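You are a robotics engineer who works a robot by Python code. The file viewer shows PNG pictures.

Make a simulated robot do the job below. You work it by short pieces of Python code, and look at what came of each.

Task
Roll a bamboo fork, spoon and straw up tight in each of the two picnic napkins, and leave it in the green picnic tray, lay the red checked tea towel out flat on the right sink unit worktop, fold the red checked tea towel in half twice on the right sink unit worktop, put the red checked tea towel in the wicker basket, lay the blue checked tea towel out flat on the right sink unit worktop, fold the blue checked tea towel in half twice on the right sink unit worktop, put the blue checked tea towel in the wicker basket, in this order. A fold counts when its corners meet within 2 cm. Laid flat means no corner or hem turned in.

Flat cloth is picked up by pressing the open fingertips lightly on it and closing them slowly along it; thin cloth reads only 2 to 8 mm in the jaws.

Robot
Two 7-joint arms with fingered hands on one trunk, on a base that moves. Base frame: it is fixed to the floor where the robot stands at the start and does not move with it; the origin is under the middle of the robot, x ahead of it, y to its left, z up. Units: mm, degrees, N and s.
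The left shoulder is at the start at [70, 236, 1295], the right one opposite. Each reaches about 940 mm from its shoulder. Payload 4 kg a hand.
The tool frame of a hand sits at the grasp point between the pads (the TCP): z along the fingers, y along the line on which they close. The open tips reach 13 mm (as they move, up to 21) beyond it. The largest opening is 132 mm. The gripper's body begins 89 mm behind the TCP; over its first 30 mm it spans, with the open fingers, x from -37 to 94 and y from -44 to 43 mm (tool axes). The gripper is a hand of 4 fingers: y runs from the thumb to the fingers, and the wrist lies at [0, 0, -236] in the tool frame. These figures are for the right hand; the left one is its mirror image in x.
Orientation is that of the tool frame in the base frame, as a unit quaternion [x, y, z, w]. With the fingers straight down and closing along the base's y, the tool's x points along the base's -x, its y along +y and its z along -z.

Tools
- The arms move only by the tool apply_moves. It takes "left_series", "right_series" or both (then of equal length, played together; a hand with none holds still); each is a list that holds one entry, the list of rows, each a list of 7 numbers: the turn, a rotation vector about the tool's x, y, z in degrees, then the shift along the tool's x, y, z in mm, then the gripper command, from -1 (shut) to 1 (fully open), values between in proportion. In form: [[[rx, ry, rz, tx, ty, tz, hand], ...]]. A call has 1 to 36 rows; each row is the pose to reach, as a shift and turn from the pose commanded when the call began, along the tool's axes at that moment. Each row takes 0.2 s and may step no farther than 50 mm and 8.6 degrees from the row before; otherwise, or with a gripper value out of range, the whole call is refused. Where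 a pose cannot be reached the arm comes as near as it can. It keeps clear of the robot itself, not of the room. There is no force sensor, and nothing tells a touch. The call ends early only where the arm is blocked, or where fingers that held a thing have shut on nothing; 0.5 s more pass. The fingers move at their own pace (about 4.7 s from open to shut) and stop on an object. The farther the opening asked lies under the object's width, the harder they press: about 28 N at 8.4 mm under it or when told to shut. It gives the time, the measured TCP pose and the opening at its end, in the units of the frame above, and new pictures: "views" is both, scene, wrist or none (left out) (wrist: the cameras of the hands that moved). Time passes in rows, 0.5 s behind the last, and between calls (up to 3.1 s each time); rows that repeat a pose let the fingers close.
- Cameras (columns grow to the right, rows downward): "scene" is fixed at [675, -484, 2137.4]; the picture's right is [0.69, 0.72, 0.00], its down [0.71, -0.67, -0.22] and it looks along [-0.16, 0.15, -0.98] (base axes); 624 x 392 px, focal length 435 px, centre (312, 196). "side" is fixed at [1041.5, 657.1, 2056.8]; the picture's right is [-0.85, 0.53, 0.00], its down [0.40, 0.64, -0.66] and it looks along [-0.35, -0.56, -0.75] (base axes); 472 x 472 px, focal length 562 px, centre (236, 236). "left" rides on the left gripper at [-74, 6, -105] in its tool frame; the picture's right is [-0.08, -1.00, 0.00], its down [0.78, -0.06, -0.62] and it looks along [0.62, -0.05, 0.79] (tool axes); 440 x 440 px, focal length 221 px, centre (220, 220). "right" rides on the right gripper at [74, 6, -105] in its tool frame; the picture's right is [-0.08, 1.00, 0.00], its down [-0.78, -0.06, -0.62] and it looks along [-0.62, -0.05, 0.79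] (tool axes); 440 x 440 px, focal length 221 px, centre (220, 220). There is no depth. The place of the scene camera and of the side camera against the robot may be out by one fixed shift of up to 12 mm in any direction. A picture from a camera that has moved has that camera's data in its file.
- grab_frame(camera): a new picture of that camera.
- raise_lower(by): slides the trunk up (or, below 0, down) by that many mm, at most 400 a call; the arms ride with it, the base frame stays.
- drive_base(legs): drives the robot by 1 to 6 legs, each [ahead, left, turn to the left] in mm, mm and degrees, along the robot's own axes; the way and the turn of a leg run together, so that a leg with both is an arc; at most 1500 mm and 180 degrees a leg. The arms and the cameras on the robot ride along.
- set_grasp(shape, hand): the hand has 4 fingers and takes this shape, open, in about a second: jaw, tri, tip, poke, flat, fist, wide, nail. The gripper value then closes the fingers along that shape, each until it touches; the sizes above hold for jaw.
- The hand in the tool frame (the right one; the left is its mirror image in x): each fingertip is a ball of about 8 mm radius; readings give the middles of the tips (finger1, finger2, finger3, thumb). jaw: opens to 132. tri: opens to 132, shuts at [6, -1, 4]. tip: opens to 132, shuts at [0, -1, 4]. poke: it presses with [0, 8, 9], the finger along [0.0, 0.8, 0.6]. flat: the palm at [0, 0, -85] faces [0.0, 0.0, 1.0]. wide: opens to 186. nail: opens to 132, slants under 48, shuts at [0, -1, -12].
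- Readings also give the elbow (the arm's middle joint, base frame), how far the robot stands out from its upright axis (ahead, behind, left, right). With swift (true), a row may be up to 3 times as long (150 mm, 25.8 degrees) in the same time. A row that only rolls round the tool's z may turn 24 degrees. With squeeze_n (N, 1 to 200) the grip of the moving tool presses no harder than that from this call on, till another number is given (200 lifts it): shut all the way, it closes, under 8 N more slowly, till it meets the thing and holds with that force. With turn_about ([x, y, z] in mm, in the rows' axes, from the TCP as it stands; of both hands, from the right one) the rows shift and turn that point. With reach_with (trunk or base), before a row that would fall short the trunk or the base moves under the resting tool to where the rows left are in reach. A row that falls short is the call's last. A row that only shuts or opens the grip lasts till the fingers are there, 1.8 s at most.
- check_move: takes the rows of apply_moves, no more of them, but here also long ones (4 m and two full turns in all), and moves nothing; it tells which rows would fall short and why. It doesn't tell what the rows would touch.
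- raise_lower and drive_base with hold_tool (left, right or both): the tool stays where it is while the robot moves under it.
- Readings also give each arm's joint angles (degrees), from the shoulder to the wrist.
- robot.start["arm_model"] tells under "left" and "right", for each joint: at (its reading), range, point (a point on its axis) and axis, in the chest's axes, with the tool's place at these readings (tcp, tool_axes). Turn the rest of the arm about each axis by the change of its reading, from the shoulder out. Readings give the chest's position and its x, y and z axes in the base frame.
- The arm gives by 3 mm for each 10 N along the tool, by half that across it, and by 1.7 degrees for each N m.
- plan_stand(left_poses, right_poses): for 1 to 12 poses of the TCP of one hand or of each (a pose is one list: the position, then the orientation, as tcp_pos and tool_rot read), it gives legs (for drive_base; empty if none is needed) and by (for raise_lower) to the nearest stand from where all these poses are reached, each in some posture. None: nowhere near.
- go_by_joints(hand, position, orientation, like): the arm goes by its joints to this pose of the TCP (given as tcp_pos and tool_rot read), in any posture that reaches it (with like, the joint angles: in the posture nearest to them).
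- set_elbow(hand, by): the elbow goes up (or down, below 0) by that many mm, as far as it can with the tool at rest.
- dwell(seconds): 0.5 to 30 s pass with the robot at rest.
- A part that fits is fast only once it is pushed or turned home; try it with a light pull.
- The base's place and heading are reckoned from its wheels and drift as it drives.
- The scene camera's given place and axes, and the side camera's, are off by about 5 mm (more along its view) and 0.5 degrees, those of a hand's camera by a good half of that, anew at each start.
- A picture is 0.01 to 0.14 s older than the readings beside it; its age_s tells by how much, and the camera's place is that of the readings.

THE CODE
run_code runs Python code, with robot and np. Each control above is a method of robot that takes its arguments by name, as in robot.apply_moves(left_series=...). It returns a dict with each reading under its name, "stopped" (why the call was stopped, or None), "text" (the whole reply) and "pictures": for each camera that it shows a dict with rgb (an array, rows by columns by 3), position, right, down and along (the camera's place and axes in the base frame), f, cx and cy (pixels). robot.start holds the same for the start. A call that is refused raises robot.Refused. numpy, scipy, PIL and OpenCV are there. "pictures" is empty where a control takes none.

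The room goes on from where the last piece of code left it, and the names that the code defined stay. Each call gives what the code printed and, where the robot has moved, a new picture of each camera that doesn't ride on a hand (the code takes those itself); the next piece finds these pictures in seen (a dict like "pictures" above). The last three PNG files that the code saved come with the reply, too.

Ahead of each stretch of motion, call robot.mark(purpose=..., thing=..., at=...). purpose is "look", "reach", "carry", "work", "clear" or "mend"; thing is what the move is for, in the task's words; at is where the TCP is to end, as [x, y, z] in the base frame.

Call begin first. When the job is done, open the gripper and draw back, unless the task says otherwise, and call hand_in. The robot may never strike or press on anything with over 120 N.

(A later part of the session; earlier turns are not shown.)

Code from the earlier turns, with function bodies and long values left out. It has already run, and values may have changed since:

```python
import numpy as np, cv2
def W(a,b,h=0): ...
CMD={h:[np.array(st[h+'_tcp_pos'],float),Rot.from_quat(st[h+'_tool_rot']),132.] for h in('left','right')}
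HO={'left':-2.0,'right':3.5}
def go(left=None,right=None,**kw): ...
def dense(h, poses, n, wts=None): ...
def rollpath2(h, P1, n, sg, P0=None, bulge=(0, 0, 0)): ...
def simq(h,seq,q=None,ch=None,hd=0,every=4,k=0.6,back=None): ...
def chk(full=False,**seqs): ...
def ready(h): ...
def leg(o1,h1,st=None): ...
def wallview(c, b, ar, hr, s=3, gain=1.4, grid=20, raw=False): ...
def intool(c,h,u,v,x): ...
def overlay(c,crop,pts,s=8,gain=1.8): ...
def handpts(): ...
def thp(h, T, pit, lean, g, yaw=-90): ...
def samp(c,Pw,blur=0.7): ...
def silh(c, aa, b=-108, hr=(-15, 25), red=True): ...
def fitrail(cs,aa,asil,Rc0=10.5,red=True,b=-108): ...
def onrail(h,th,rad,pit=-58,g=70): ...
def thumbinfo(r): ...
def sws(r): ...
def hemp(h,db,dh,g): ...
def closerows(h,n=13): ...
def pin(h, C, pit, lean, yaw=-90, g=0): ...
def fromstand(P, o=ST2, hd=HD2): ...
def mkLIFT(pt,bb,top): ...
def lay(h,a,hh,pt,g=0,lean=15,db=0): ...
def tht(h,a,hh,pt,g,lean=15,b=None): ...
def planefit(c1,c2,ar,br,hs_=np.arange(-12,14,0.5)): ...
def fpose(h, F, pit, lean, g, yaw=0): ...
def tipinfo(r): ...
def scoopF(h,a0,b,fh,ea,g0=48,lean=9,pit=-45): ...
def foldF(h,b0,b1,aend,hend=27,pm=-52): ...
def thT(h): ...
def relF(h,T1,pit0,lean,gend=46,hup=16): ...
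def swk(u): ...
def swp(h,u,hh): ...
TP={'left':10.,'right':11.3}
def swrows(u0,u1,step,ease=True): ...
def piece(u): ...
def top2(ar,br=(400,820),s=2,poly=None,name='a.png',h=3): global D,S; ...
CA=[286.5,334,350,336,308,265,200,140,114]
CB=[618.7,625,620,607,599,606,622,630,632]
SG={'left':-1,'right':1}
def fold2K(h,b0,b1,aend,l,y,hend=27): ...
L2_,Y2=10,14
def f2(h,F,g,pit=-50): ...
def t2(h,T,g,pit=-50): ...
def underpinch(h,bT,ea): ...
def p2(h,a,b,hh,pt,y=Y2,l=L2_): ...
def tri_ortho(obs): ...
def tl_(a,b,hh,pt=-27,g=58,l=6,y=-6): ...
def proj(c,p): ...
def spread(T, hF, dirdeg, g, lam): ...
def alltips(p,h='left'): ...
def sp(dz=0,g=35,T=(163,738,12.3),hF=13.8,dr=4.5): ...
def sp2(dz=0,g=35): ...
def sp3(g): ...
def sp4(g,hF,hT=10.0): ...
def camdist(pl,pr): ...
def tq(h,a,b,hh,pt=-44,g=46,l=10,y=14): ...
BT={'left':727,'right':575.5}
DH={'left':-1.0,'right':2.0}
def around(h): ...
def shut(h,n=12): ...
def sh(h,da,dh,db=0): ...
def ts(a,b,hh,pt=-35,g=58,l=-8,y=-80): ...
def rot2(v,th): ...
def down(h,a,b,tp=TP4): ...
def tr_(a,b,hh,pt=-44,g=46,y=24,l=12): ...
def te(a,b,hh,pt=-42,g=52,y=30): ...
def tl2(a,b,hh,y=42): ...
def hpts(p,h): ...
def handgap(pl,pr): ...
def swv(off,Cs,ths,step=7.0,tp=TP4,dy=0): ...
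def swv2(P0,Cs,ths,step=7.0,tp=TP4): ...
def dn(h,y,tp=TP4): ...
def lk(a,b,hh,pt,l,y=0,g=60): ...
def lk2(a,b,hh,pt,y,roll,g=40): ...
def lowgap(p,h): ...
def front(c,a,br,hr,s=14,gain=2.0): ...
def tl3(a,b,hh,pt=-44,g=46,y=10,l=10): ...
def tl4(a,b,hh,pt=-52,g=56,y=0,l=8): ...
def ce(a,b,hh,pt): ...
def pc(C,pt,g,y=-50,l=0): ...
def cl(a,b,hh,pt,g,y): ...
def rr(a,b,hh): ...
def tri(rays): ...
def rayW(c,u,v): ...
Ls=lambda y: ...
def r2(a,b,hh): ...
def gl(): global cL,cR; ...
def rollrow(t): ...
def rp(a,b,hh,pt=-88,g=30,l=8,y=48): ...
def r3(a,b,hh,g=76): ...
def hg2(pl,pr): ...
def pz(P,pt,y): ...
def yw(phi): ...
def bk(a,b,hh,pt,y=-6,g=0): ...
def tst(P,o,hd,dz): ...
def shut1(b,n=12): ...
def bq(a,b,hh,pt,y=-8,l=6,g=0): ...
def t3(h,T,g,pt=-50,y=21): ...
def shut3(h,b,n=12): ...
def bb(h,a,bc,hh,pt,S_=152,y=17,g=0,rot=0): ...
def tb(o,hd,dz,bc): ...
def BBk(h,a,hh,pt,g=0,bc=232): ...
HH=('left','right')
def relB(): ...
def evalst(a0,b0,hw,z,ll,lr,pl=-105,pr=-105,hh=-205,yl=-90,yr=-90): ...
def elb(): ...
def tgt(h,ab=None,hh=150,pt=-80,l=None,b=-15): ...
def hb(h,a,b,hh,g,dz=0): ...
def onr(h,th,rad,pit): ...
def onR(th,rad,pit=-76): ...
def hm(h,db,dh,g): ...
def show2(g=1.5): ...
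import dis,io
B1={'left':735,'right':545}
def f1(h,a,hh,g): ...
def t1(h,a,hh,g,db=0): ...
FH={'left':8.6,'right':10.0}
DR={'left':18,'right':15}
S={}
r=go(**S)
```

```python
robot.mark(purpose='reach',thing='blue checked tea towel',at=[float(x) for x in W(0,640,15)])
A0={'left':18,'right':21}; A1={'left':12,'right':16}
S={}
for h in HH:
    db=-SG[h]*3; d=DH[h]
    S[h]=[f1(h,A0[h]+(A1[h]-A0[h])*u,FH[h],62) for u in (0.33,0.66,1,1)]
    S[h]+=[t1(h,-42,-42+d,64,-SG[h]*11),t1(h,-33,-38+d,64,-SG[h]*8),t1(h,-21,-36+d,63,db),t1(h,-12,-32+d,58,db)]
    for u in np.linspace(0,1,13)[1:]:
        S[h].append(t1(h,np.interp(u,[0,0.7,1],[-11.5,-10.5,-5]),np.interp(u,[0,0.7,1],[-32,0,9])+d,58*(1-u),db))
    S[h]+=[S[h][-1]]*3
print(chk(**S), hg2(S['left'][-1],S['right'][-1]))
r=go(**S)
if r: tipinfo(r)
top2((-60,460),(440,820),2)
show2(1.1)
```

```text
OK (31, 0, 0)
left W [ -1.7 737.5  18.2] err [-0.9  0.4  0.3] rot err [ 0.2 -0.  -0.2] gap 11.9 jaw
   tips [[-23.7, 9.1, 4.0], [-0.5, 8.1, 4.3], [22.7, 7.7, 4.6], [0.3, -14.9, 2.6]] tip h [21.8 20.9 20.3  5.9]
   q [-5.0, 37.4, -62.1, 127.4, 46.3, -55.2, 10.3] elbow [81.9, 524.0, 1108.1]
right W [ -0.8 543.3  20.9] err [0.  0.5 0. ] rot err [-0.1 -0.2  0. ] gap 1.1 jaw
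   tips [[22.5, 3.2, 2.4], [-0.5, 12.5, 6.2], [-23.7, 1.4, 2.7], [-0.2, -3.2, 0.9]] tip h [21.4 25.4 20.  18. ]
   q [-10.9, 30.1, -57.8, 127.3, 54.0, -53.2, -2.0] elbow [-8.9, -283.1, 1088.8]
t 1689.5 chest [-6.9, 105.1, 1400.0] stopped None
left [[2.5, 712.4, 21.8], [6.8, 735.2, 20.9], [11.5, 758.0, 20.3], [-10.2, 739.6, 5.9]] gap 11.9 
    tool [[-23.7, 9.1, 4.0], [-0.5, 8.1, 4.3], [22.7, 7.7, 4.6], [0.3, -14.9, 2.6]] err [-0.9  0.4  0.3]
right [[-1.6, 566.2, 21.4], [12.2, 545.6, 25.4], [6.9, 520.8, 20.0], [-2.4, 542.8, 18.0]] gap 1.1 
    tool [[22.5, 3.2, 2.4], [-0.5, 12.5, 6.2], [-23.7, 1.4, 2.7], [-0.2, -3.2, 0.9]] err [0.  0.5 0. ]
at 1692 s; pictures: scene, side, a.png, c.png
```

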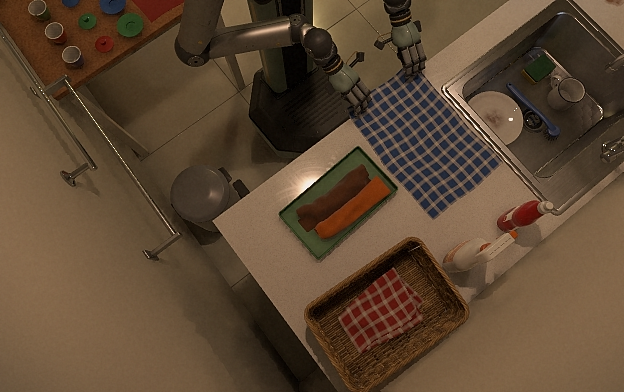

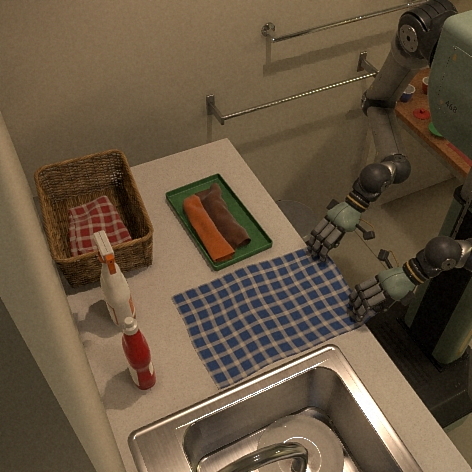

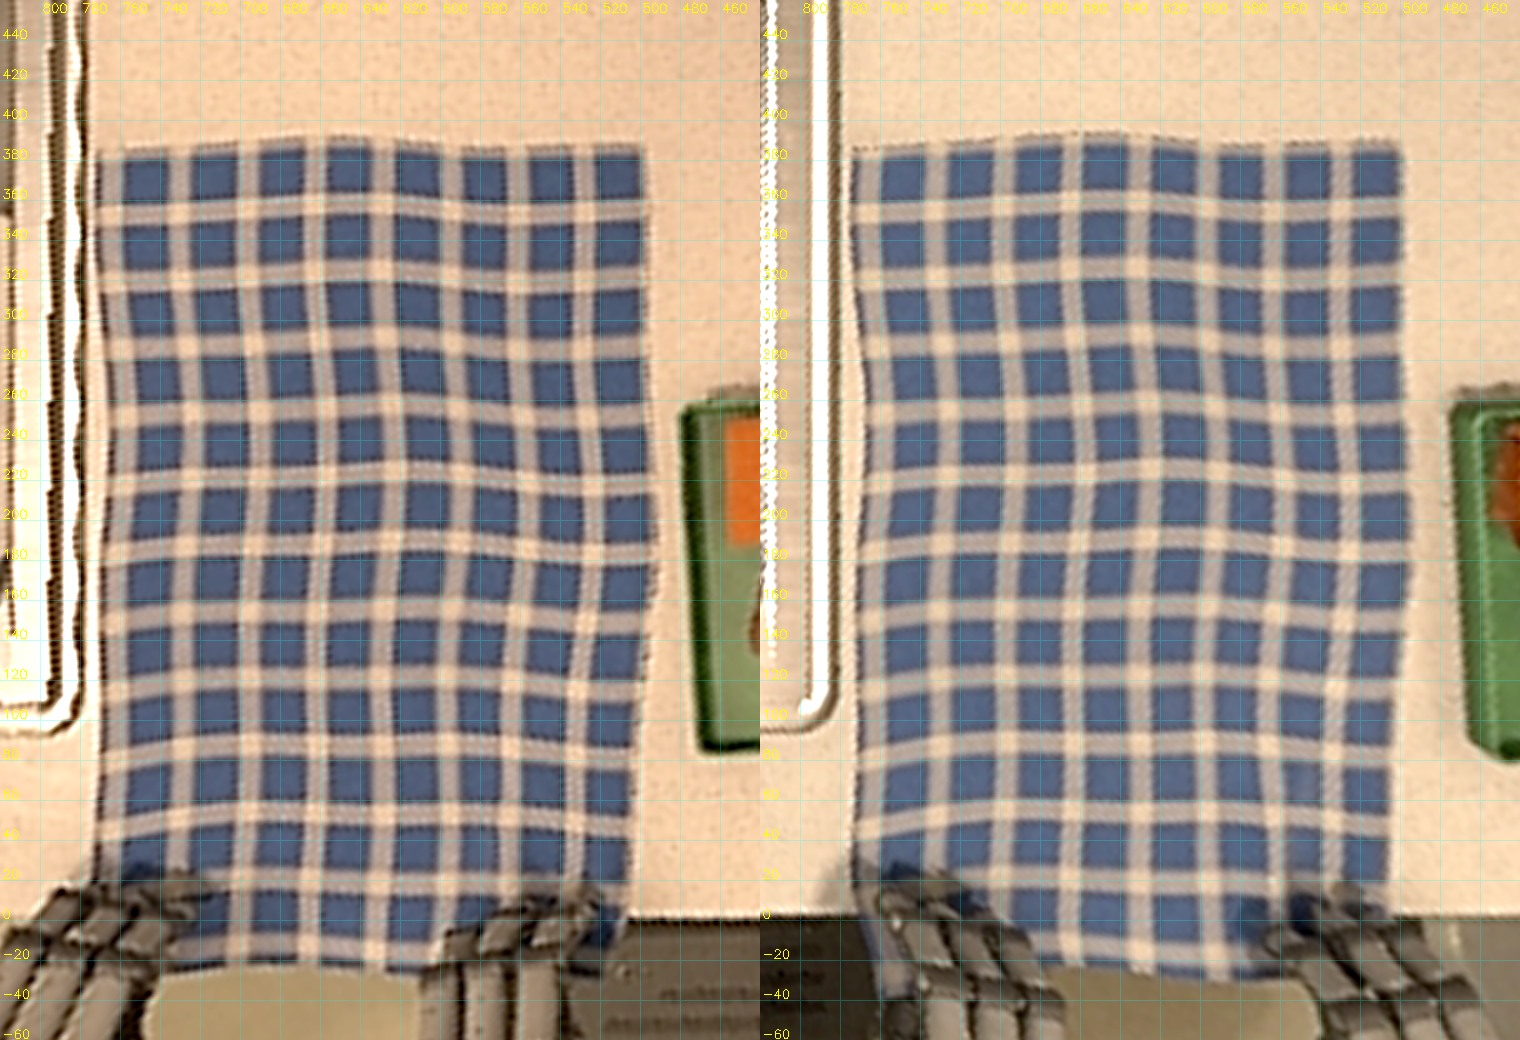

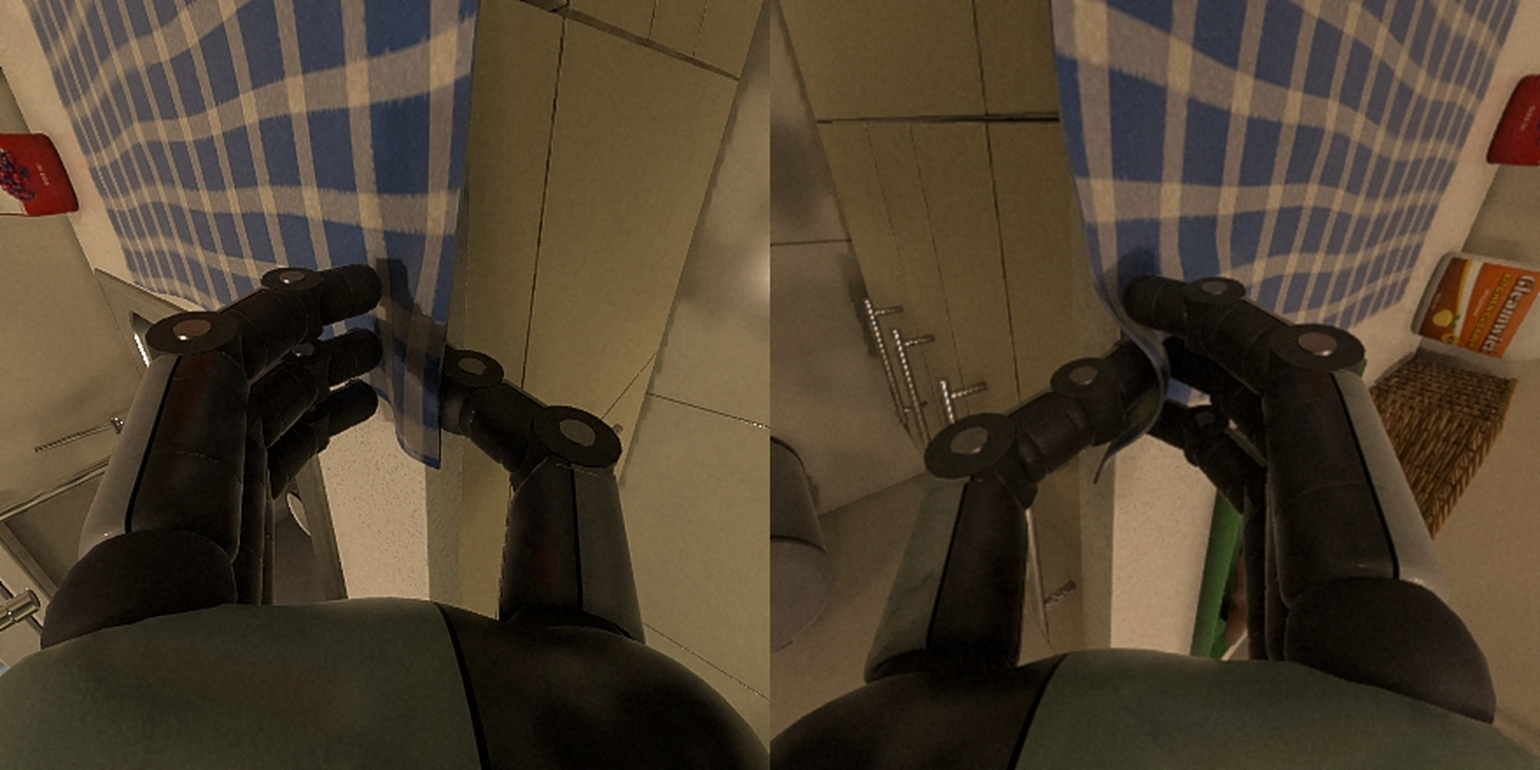

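```python
L_=[t1('left',-6,10,0,3),t1('left',-6.5,12,0,3),t1('left',-6.5,14,0,3)]+[t1('left',-6.5,14,0,3)]*3
r=go(left=L_)
if r: tipinfo(r)
show2(1.1)
```

```text
left W [ -2.8 737.8  23.7] err [-0.5  0.7 -0.2] rot err [0.2 0.  0. ] gap 0.0 jaw
   tips [[-22.6, 2.1, 4.3], [0.2, 6.3, 7.5], [23.1, 0.1, 5.3], [0.5, -12.0, 4.9]] tip h [22.1 22.8 20.  11.8]
   q [-5.1, 37.3, -62.2, 128.4, 47.7, -55.7, 8.6] elbow [81.0, 524.1, 1106.9]
t 1695.5 chest [-6.5, 105.1, 1400.0] stopped None
left [[-3.1, 714.8, 22.1], [6.7, 736.0, 22.8], [5.7, 759.6, 20.0], [-7.7, 739.4, 11.8]] gap 0.0 
    tool [[-22.6, 2.1, 4.3], [0.2, 6.3, 7.5], [23.1, 0.1, 5.3], [0.5, -12.0, 4.9]] err [-0.5  0.7 -0.2]
right [[-1.4, 566.2, 21.3], [12.4, 545.6, 25.3], [7.1, 520.8, 19.9], [-2.2, 542.8, 17.9]] gap 0.9 
    tool [[22.5, 3.2, 2.4], [-0.5, 12.5, 6.2], [-23.7, 1.4, 2.7], [-0.2, -3.2, 0.9]] err [ 0.2  0.5 -0.1]
at 1696 s; pictures: scene, side, c.png
```

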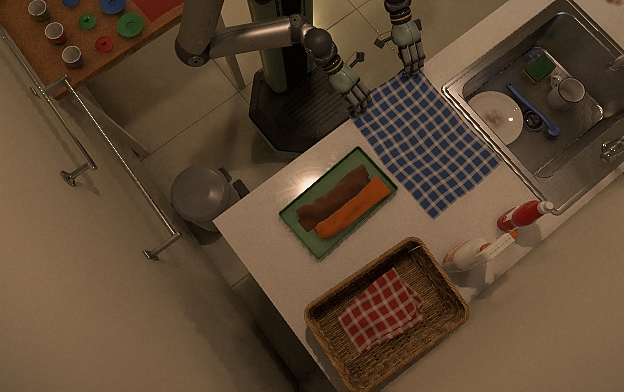

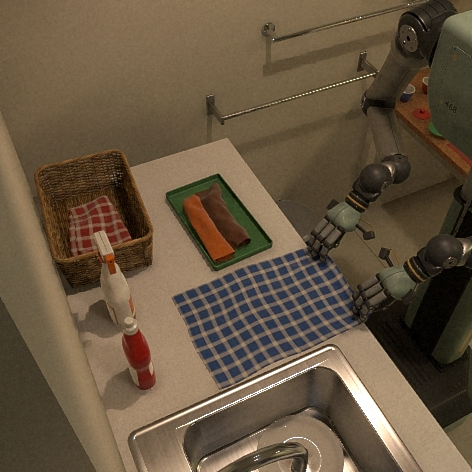

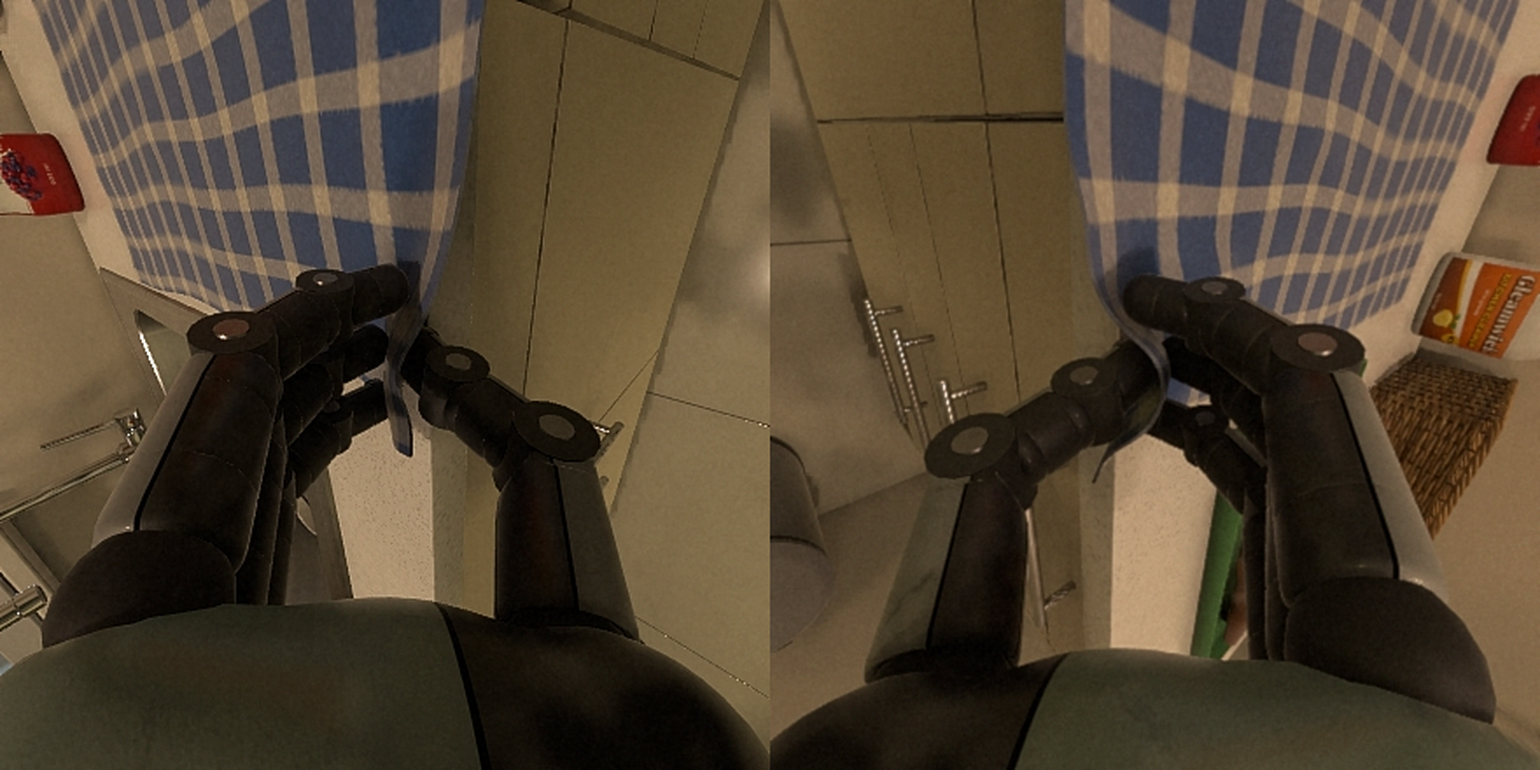

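```python
robot.mark(purpose='work',thing='blue checked tea towel',at=[float(x) for x in W(338,638,27)])
b0={'left':737.8,'right':543.3}; b1={'left':736.5,'right':540}
S={h:dense(h,foldF(h,b0[h],b1[h],338),32) for h in HH}
print(chk(**S), hg2(S['left'][-1],S['right'][-1]),[min(lowgap(p,h) for p in S[h][5:]) for h in HH])
r=go(**S)
if r: tipinfo(r)
top2((120,460),(440,820),2)
show2(1.1)
```

```text
OK (39, 0, 0) [14, 19]
left W [336.1 738.   31.2] err [-0.4  0.7 -0.1] rot err [-0.1 -0.1  0.2] gap 0.0 jaw
   tips [[-23.3, -2.8, 1.6], [-0.6, 8.1, 8.2], [23.8, -4.2, 2.5], [-0.4, -8.6, 4.5]] tip h [31.6 28.7 23.6 22.9]
   q [30.4, -1.3, -10.8, 69.3, -20.4, -64.5, 27.9] elbow [278.9, 307.0, 1116.9]
right W [336.7 539.6  37.2] err [0.2 0.3 0.4] rot err [ 0.1  0.  -0.1] gap 0.0 jaw
   tips [[22.9, 2.0, 2.9], [-0.5, 12.5, 6.2], [-23.4, -1.5, 3.2], [-0.2, -3.2, 0.9]] tip h [39.  38.6 30.5 34.7]
   q [26.9, -8.2, -3.5, 73.7, -0.3, -68.4, 4.2] elbow [232.2, -97.1, 1108.8]
t 1703.5 chest [-2.5, 105.0, 1400.4] stopped None
left [[332.4, 714.7, 31.6], [347.2, 736.0, 28.7], [336.0, 761.1, 23.6], [331.1, 736.9, 22.9]] gap 0.0 
    tool [[-23.3, -2.8, 1.6], [-0.6, 8.1, 8.2], [23.8, -4.2, 2.5], [-0.4, -8.6, 4.5]] err [-0.4  0.7 -0.1]
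right [[337.9, 562.6, 39.0], [350.6, 540.1, 38.6], [339.2, 517.0, 30.5], [334.5, 539.5, 34.7]] gap 0.0 
    tool [[22.9, 2.0, 2.9], [-0.5, 12.5, 6.2], [-23.4, -1.5, 3.2], [-0.2, -3.2, 0.9]] err [0.2 0.3 0.4]
at 1705 s; pictures: scene, side, a.png, c.png
```

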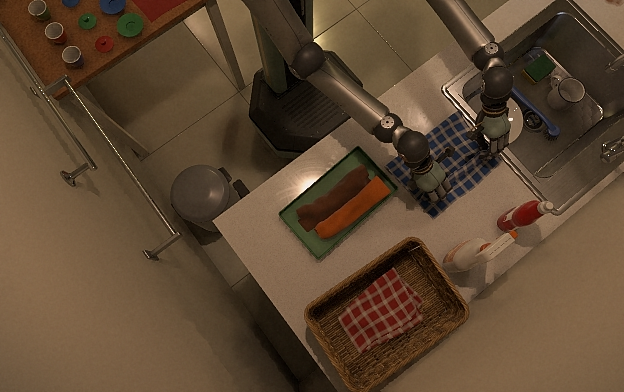

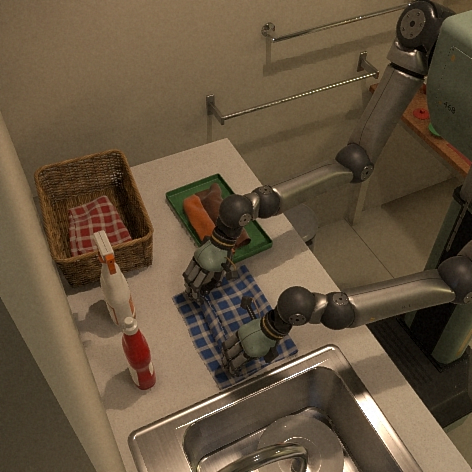

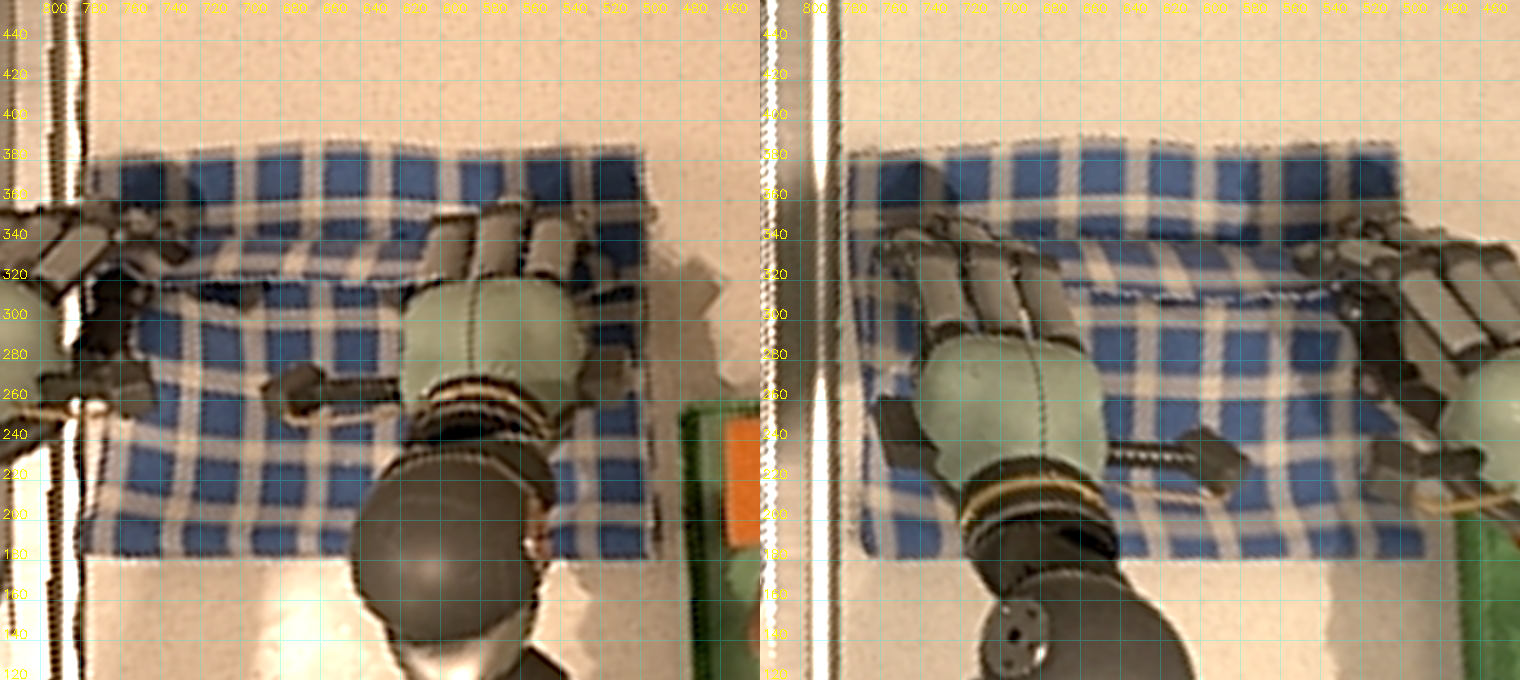

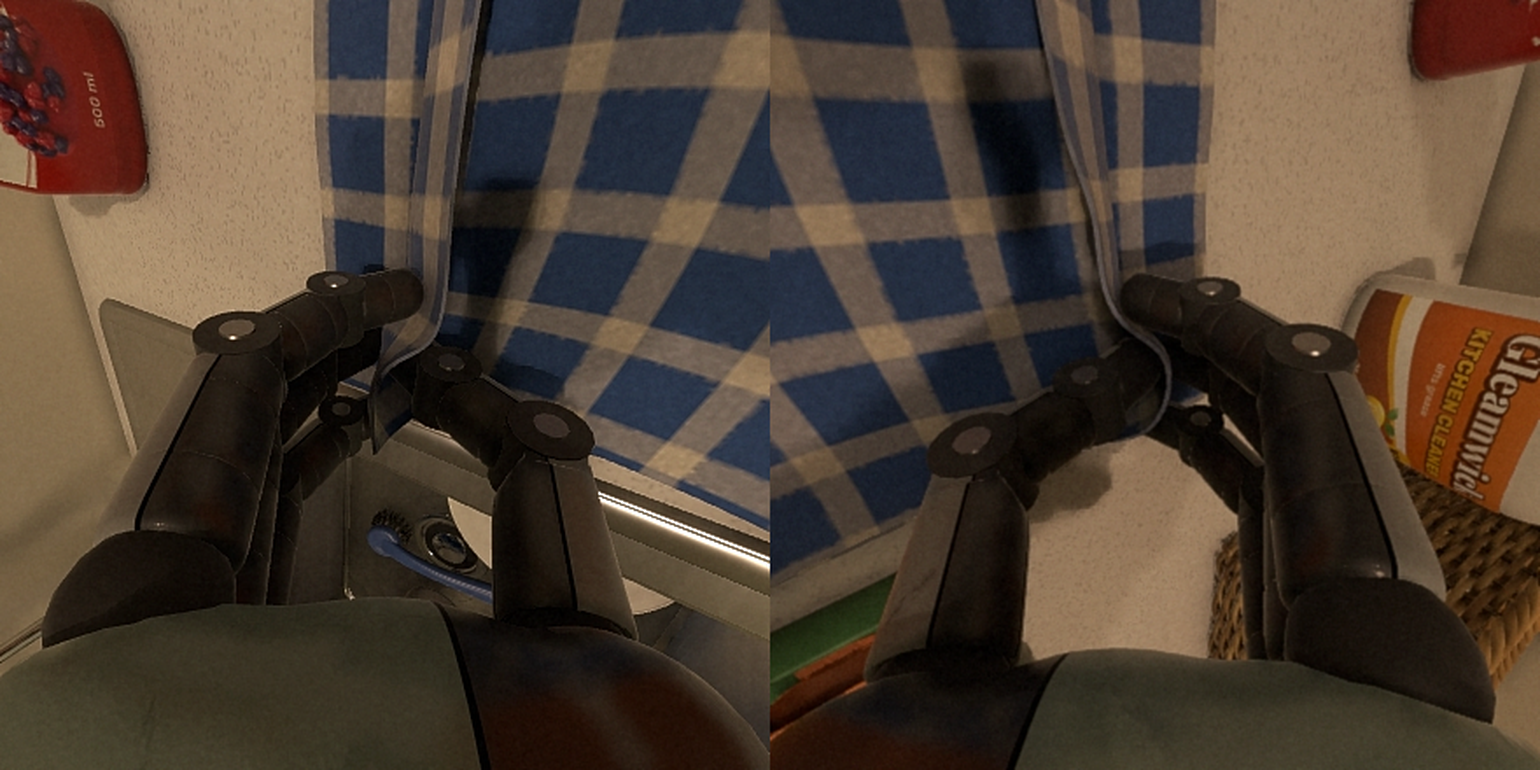

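```python
robot.mark(purpose='work',thing='blue checked tea towel',at=[float(x) for x in W(345,640,20)])
S={'left':relF('left',(339,738.5,14.5),-32,9.5),'right':relF('right',(344,541.5,17),-32,9.5)}
print(len(S['left']),chk(**S), hg2(S['left'][-1],S['right'][-1]),[min(lowgap(p,h) for p in S[h]) for h in HH])
r=go(**S)
if r: tipinfo(r)
top2((120,460),(440,820),2)
show2(1.1)
```

```text
11 OK (39, 0, 0) [6, 8]
left W [359.4 739.3  52.4] err [-0.7  0.2  0.2] rot err [ 0.3 -0.1  0.2] gap 45.5 jaw
   tips [[-22.9, 30.8, 5.2], [0.0, 31.2, 5.4], [23.5, 31.0, 4.8], [0.2, -32.7, 3.9]] tip h [68.4 65.3 62.5 31. ]
   q [33.9, -1.6, -10.3, 66.5, -20.2, -63.6, 27.2] elbow [296.0, 304.1, 1130.0]
right W [365.6 541.7  54.5] err [ 0.4  0.8 -0.2] rot err [0.3 0.2 0.1] gap 45.1 jaw
   tips [[22.6, 30.8, 4.7], [-0.3, 30.6, 4.6], [-23.1, 30.5, 4.9], [0.1, -32.3, 3.5]] tip h [70.9 67.7 64.2 33.7]
   q [31.4, -8.4, -2.7, 69.0, -0.6, -66.3, 4.2] elbow [254.0, -97.0, 1124.1]
t 1708.0 chest [-2.3, 104.9, 1400.3] stopped None
left [[385.7, 715.7, 68.4], [388.3, 738.3, 65.3], [390.1, 761.6, 62.5], [334.4, 739.0, 31.0]] gap 45.5 
    tool [[-22.9, 30.8, 5.2], [0.0, 31.2, 5.4], [23.5, 31.0, 4.8], [0.2, -32.7, 3.9]] err [-0.7  0.2  0.2]
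right [[391.6, 564.7, 70.9], [393.6, 542.1, 67.7], [395.8, 519.7, 64.2], [340.6, 542.3, 33.7]] gap 45.1 
    tool [[22.6, 30.8, 4.7], [-0.3, 30.6, 4.6], [-23.1, 30.5, 4.9], [0.1, -32.3, 3.5]] err [ 0.4  0.8 -0.2]
at 1708 s; pictures: scene, side, a.png, c.png
```

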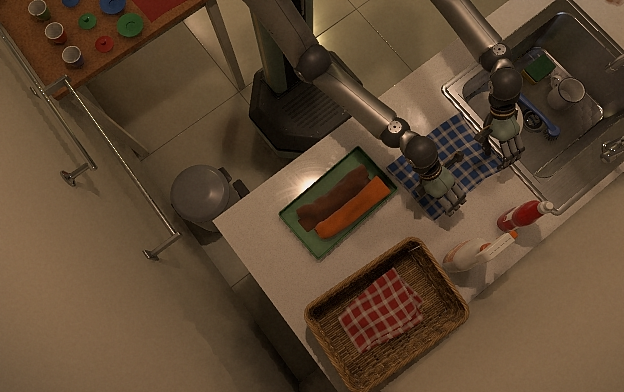

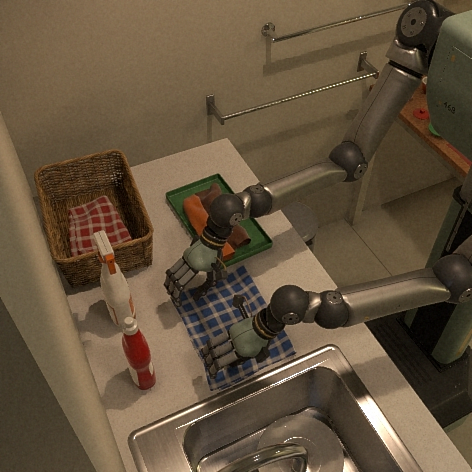

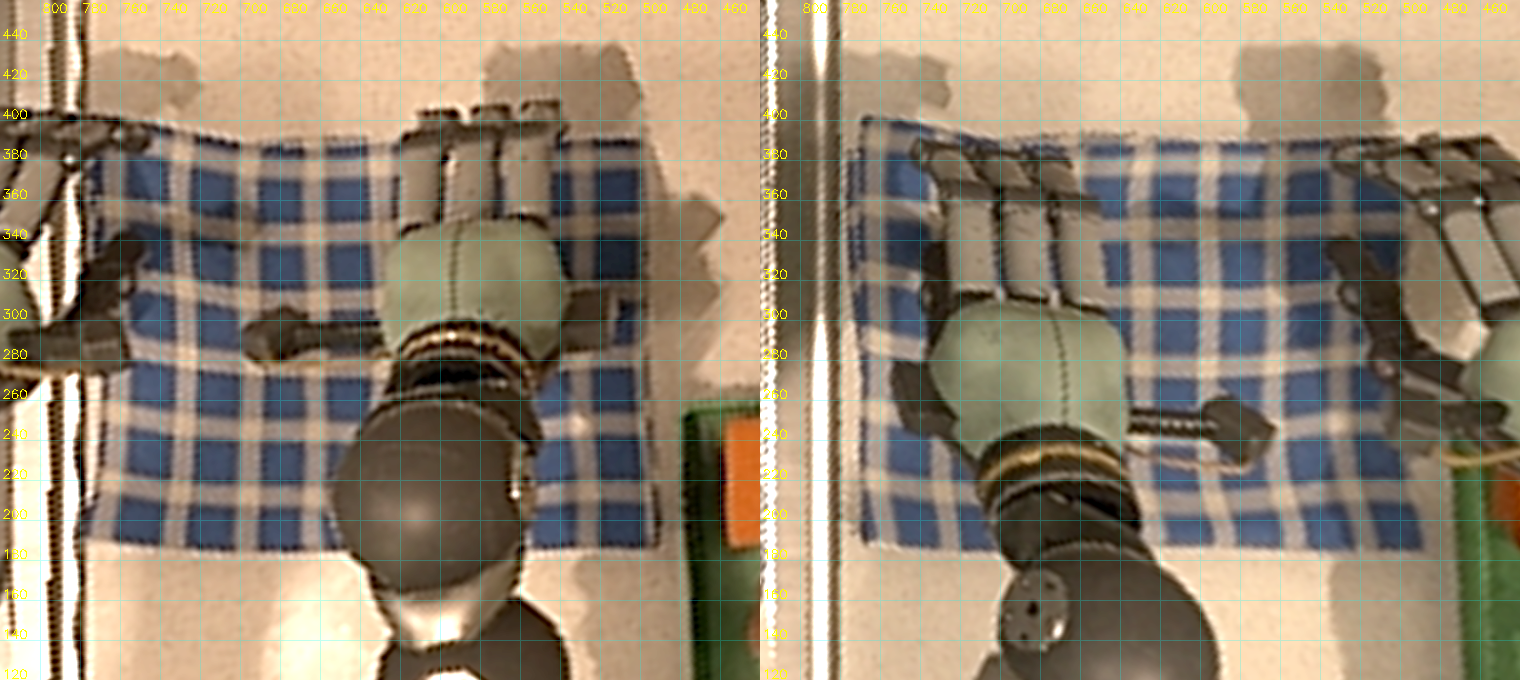

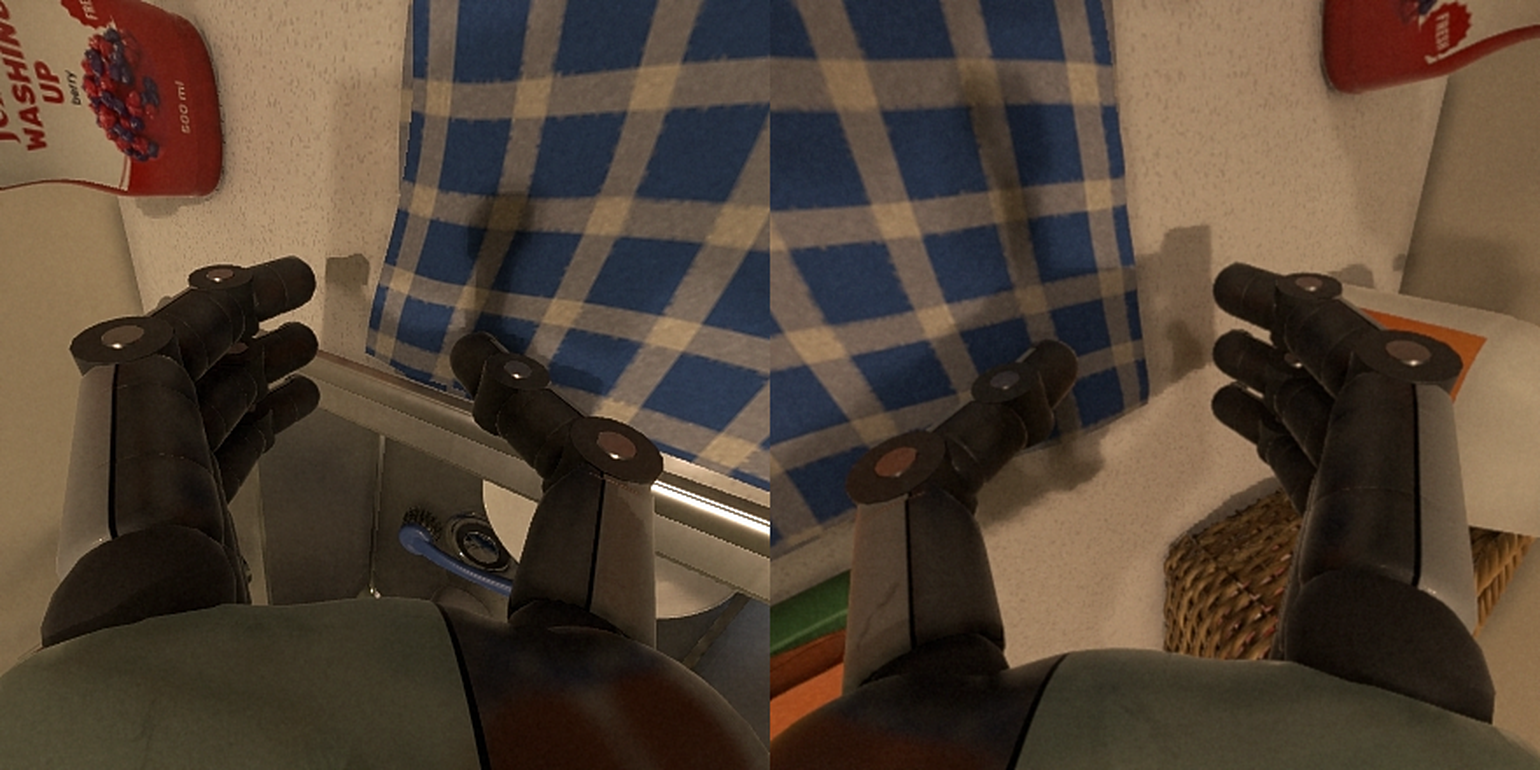

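```python
def dd(f): print(f.__name__,' '.join(str(i.argrepr if i.argrepr else i.opname.replace('BINARY_','').replace('BUILD_','B')[:6]) for i in dis.get_instructions(f) if i.opname not in('CACHE','PRECALL','PUSH_NULL','RESUME')))
dd(swk); dd(swp)
for k in ['C0','TH_','CA','CB','PP','TP','TP4','UK','U_']:
    print(k, globals().get(k))
for u in np.linspace(0,1,7): print(round(u,2), swk(u))
```

```text
swk np arange + NULL|self len + NULL TH_ CALL CALL k float + NULL PI + NULL k TH_ CALL u CALL CALL np array + NULL|self float + NULL PI + NULL k CA CALL u CALL CALL float + NULL PI + NULL k CB CALL u CALL CALL BLIST CALL BTUPLE RETURN
swp swk + NULL u CALL UNPACK th, c c Rot from_euler + NULL|self 'z' th True ('degrees',) CALL_K apply + NULL|self BLIST PP h SUBSCR LIST_E 0 LIST_A CALL None 2 SLICE + p float + NULL np interp + NULL|self p 0 SUBSCR BLIST (40, 200, 300, 400) LIST_E BLIST (-42, -42, -38, -35) LIST_E CALL CALL pit float + NULL np interp + NULL|self th BLIST (0, 45, 92) LIST_E BLIST (10, 11, 17) LIST_E CALL CALL lean thp + NULL h, p 0 SUBSCR p 1 SUBSCR hh BTUPLE pit, lean 46 0 CALL RETURN
C0 [286.5 618.7]
TH_ [0, 3, 10, 22, 39, 57, 74, 87, 94.5]
CA [286.5, 334, 350, 336, 308, 265, 200, 140, 114]
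CB [618.7, 625, 620, 607, 599, 606, 622, 630, 632]
PP {'left': array([62.5, 89.3]), 'right': array([-62.5, -86.7])}
TP {'left': 10.0, 'right': 11.3}
TP4 {'left': 10.2, 'right': 12.3}
UK None
U_ None
0.0 (0.0, array([286.5, 618.7]))
0.17 (0.2407407407407407, array([296.78502297, 620.54976852]))
0.33 (0.6148148148148147, array([306.41207349, 622.1037037 ]))
0.5 (1.1, array([315.16412402, 623.34375   ]))
0.67 (1.674074074074074, array([322.82414698, 624.25185185]))
0.83 (2.3148148148148144, array([329.17511483, 624.8099537 ]))
1.0 (3.0, array([334., 625.]))
at 1708 s; pictures: none, as the robot has not moved
```

```python
C0=np.array([287.5,633.]); CA[0]=287.5; CB[0]=633; CB[1]=631
robot.mark(purpose='reach',thing='blue checked tea towel',at=[float(x) for x in W(287,633,12)])
S={h:dense(h,[swp(h,0,30)],9)+[swp(h,0,TP[h]+8),swp(h,0,TP[h]+3),swp(h,0,TP[h]),swp(h,0,TP[h])] for h in HH}
print(chk(**S), min(hg2(a,b)[0] for a,b in zip(S['left'],S['right'])))
r=go(**S)
robot.mark(purpose='work',thing='blue checked tea towel',at=[float(x) for x in W(114,632,12)])
S=swrows(0,4,7.0)
print(type(S), len(S['left']) if isinstance(S,dict) else len(S))
if r and isinstance(S,dict):
    r=go(**S)
top2((60,520),(440,820),1.6)
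```

```text
OK 38
left W [373.1 723.5  34.2] err [-1.1  0.5  1.4] rot err [ 0.2 -0.1 -0.1] gap 45.1 jaw
   tips [[-22.9, 30.8, 5.2], [0.0, 31.2, 5.4], [23.5, 31.0, 4.8], [0.8, -31.6, 3.1]] tip h [51.5 48.4 45.4 12.9]
   q [35.4, -1.8, -14.2, 60.3, -15.8, -56.2, 26.3] elbow [303.2, 300.9, 1134.8]
right W [247.6 546.4  36.8] err [0.3 0.8 0.9] rot err [ 0.1 -0.2  0.1] gap 44.2 jaw
   tips [[22.6, 30.8, 4.7], [-0.3, 30.6, 4.6], [-23.1, 30.5, 4.9], [-0.2, -30.6, 3.3]] tip h [56.4 53.3 50.1 14.3]
   q [7.2, -4.9, -11.2, 97.1, 3.4, -63.1, 4.8] elbow [121.1, -105.0, 1062.0]
t 1711.1 chest [-4.2, 105.0, 1400.4] stopped None
<class 'dict'> 27
left W [323.8 709.2  35.7] err [-0.2  0.7  2.3] rot err [ 0.  -0.1 -0.2] gap 46.6 jaw
   tips [[-22.9, 30.8, 5.2], [0.0, 31.2, 5.4], [23.5, 31.0, 4.8], [-0.3, -33.0, 3.2]] tip h [54.1 50.7 47.5 13. ]
   q [25.7, 0.1, -16.9, 75.5, -15.6, -59.4, 29.2] elbow [256.1, 314.0, 1101.1]
right W [338.5 492.5  37.1] err [0.7 1.  2.6] rot err [-0.1 -0.1  0.1] gap 46.6 jaw
   tips [[22.6, 30.8, 4.7], [-0.3, 30.6, 4.6], [-23.1, 30.5, 4.9], [0.4, -33.3, 2.4]] tip h [55.7 52.2 48.5 14.9]
   q [23.1, -7.1, 4.6, 77.8, -9.0, -63.1, 3.2] elbow [212.0, -106.0, 1095.9]
t 1717.0 chest [-3.8, 104.9, 1401.0] stopped None
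at 1717 s; pictures: scene, side, a.png
```

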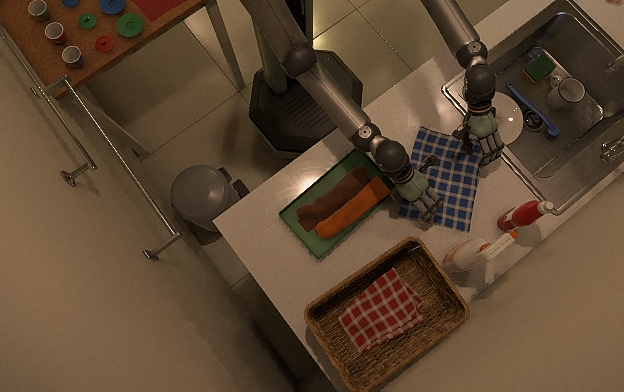

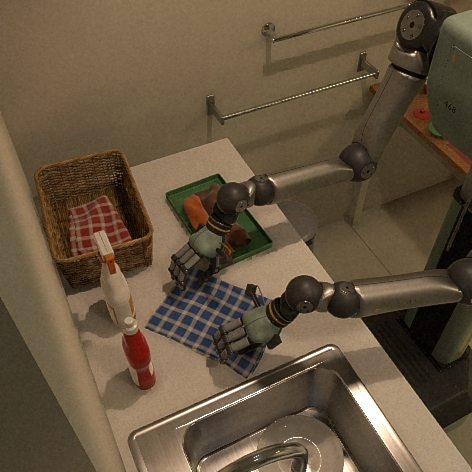

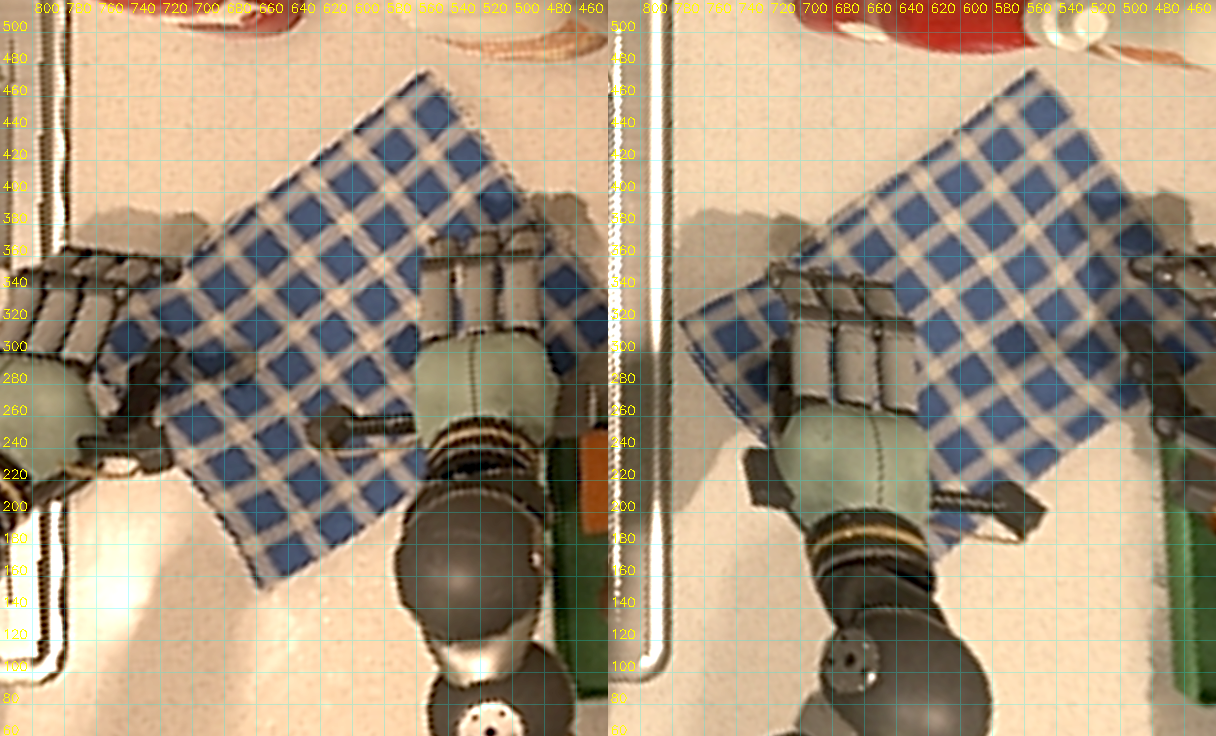

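```python
S=swrows(4,8,7.5)
n=len(S['left']); print(n)
if n<=36: r=go(**S)
else:
    r=go(**{h:S[h][:n//2] for h in HH})
    if r: r=go(**{h:S[h][n//2:] for h in HH})
if r: tipinfo(r)
top2((-60,300),(480,800),2.4)
show2(1.1)
```

```text
38
left W [180.9 709.5  36.8] err [-1.   0.9  1.8] rot err [-0.1  0.2  0.2] gap 46.9 jaw
   tips [[-22.9, 30.8, 5.2], [0.0, 31.2, 5.4], [23.5, 31.0, 4.8], [0.4, -32.4, 2.3]] tip h [57.8 53.9 50.  13.3]
   q [1.6, 7.1, -19.4, 106.3, -14.1, -60.2, 30.3] elbow [121.1, 365.0, 1056.1]
right W [303.6 527.4  37.2] err [0.7 0.4 2.2] rot err [-0.  -0.2  0.1] gap 45.1 jaw
   tips [[22.6, 30.8, 4.7], [-0.3, 30.6, 4.6], [-23.1, 30.5, 4.9], [0.0, -32.3, 4.4]] tip h [57.2 52.8 48.3 13.6]
   q [17.1, -8.6, 2.5, 85.0, -12.9, -63.0, 7.4] elbow [178.9, -94.2, 1082.0]
t 1721.2 chest [-5.0, 105.3, 1401.0] stopped None
left W [ 41.2 690.4  37. ] err [-0.8  1.9  2.1] rot err [-0.   0.1 -0.1] gap 45.8 jaw
   tips [[-22.9, 30.8, 5.2], [0.0, 31.2, 5.4], [23.5, 31.0, 4.8], [0.4, -32.4, 2.3]] tip h [58.9 54.  49.2 13.6]
   q [-16.8, 16.7, -30.1, 125.2, 3.0, -58.0, 24.5] elbow [13.9, 425.1, 1070.2]
right W [228.7 575.6  38. ] err [1.3 0.3 1.9] rot err [ 0.  -0.2 -0.1] gap 45.3 jaw
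   tips [[22.6, 30.8, 4.7], [-0.3, 30.6, 4.6], [-23.1, 30.5, 4.9], [0.0, -32.3, 4.4]] tip h [60.  55.  49.9 13.3]
   q [4.2, -7.6, -6.3, 98.9, -12.0, -60.7, 12.1] elbow [105.0, -90.0, 1059.9]
t 1725.5 chest [-6.0, 105.5, 1400.7] stopped None
left [[63.0, 667.0, 58.9], [67.9, 688.9, 54.0], [71.9, 711.5, 49.2], [18.7, 690.1, 13.6]] gap 45.8 
    tool [[-22.9, 30.8, 5.2], [0.0, 31.2, 5.4], [23.5, 31.0, 4.8], [0.4, -32.4, 2.3]] err [-0.8  1.9  2.1]
right [[250.3, 598.6, 60.0], [254.5, 576.7, 55.0], [259.0, 555.0, 49.9], [207.4, 576.8, 13.3]] gap 45.3 
    tool [[22.6, 30.8, 4.7], [-0.3, 30.6, 4.6], [-23.1, 30.5, 4.9], [0.0, -32.3, 4.4]] err [1.3 0.3 1.9]
at 1726 s; pictures: scene, side, a.png, c.png
```

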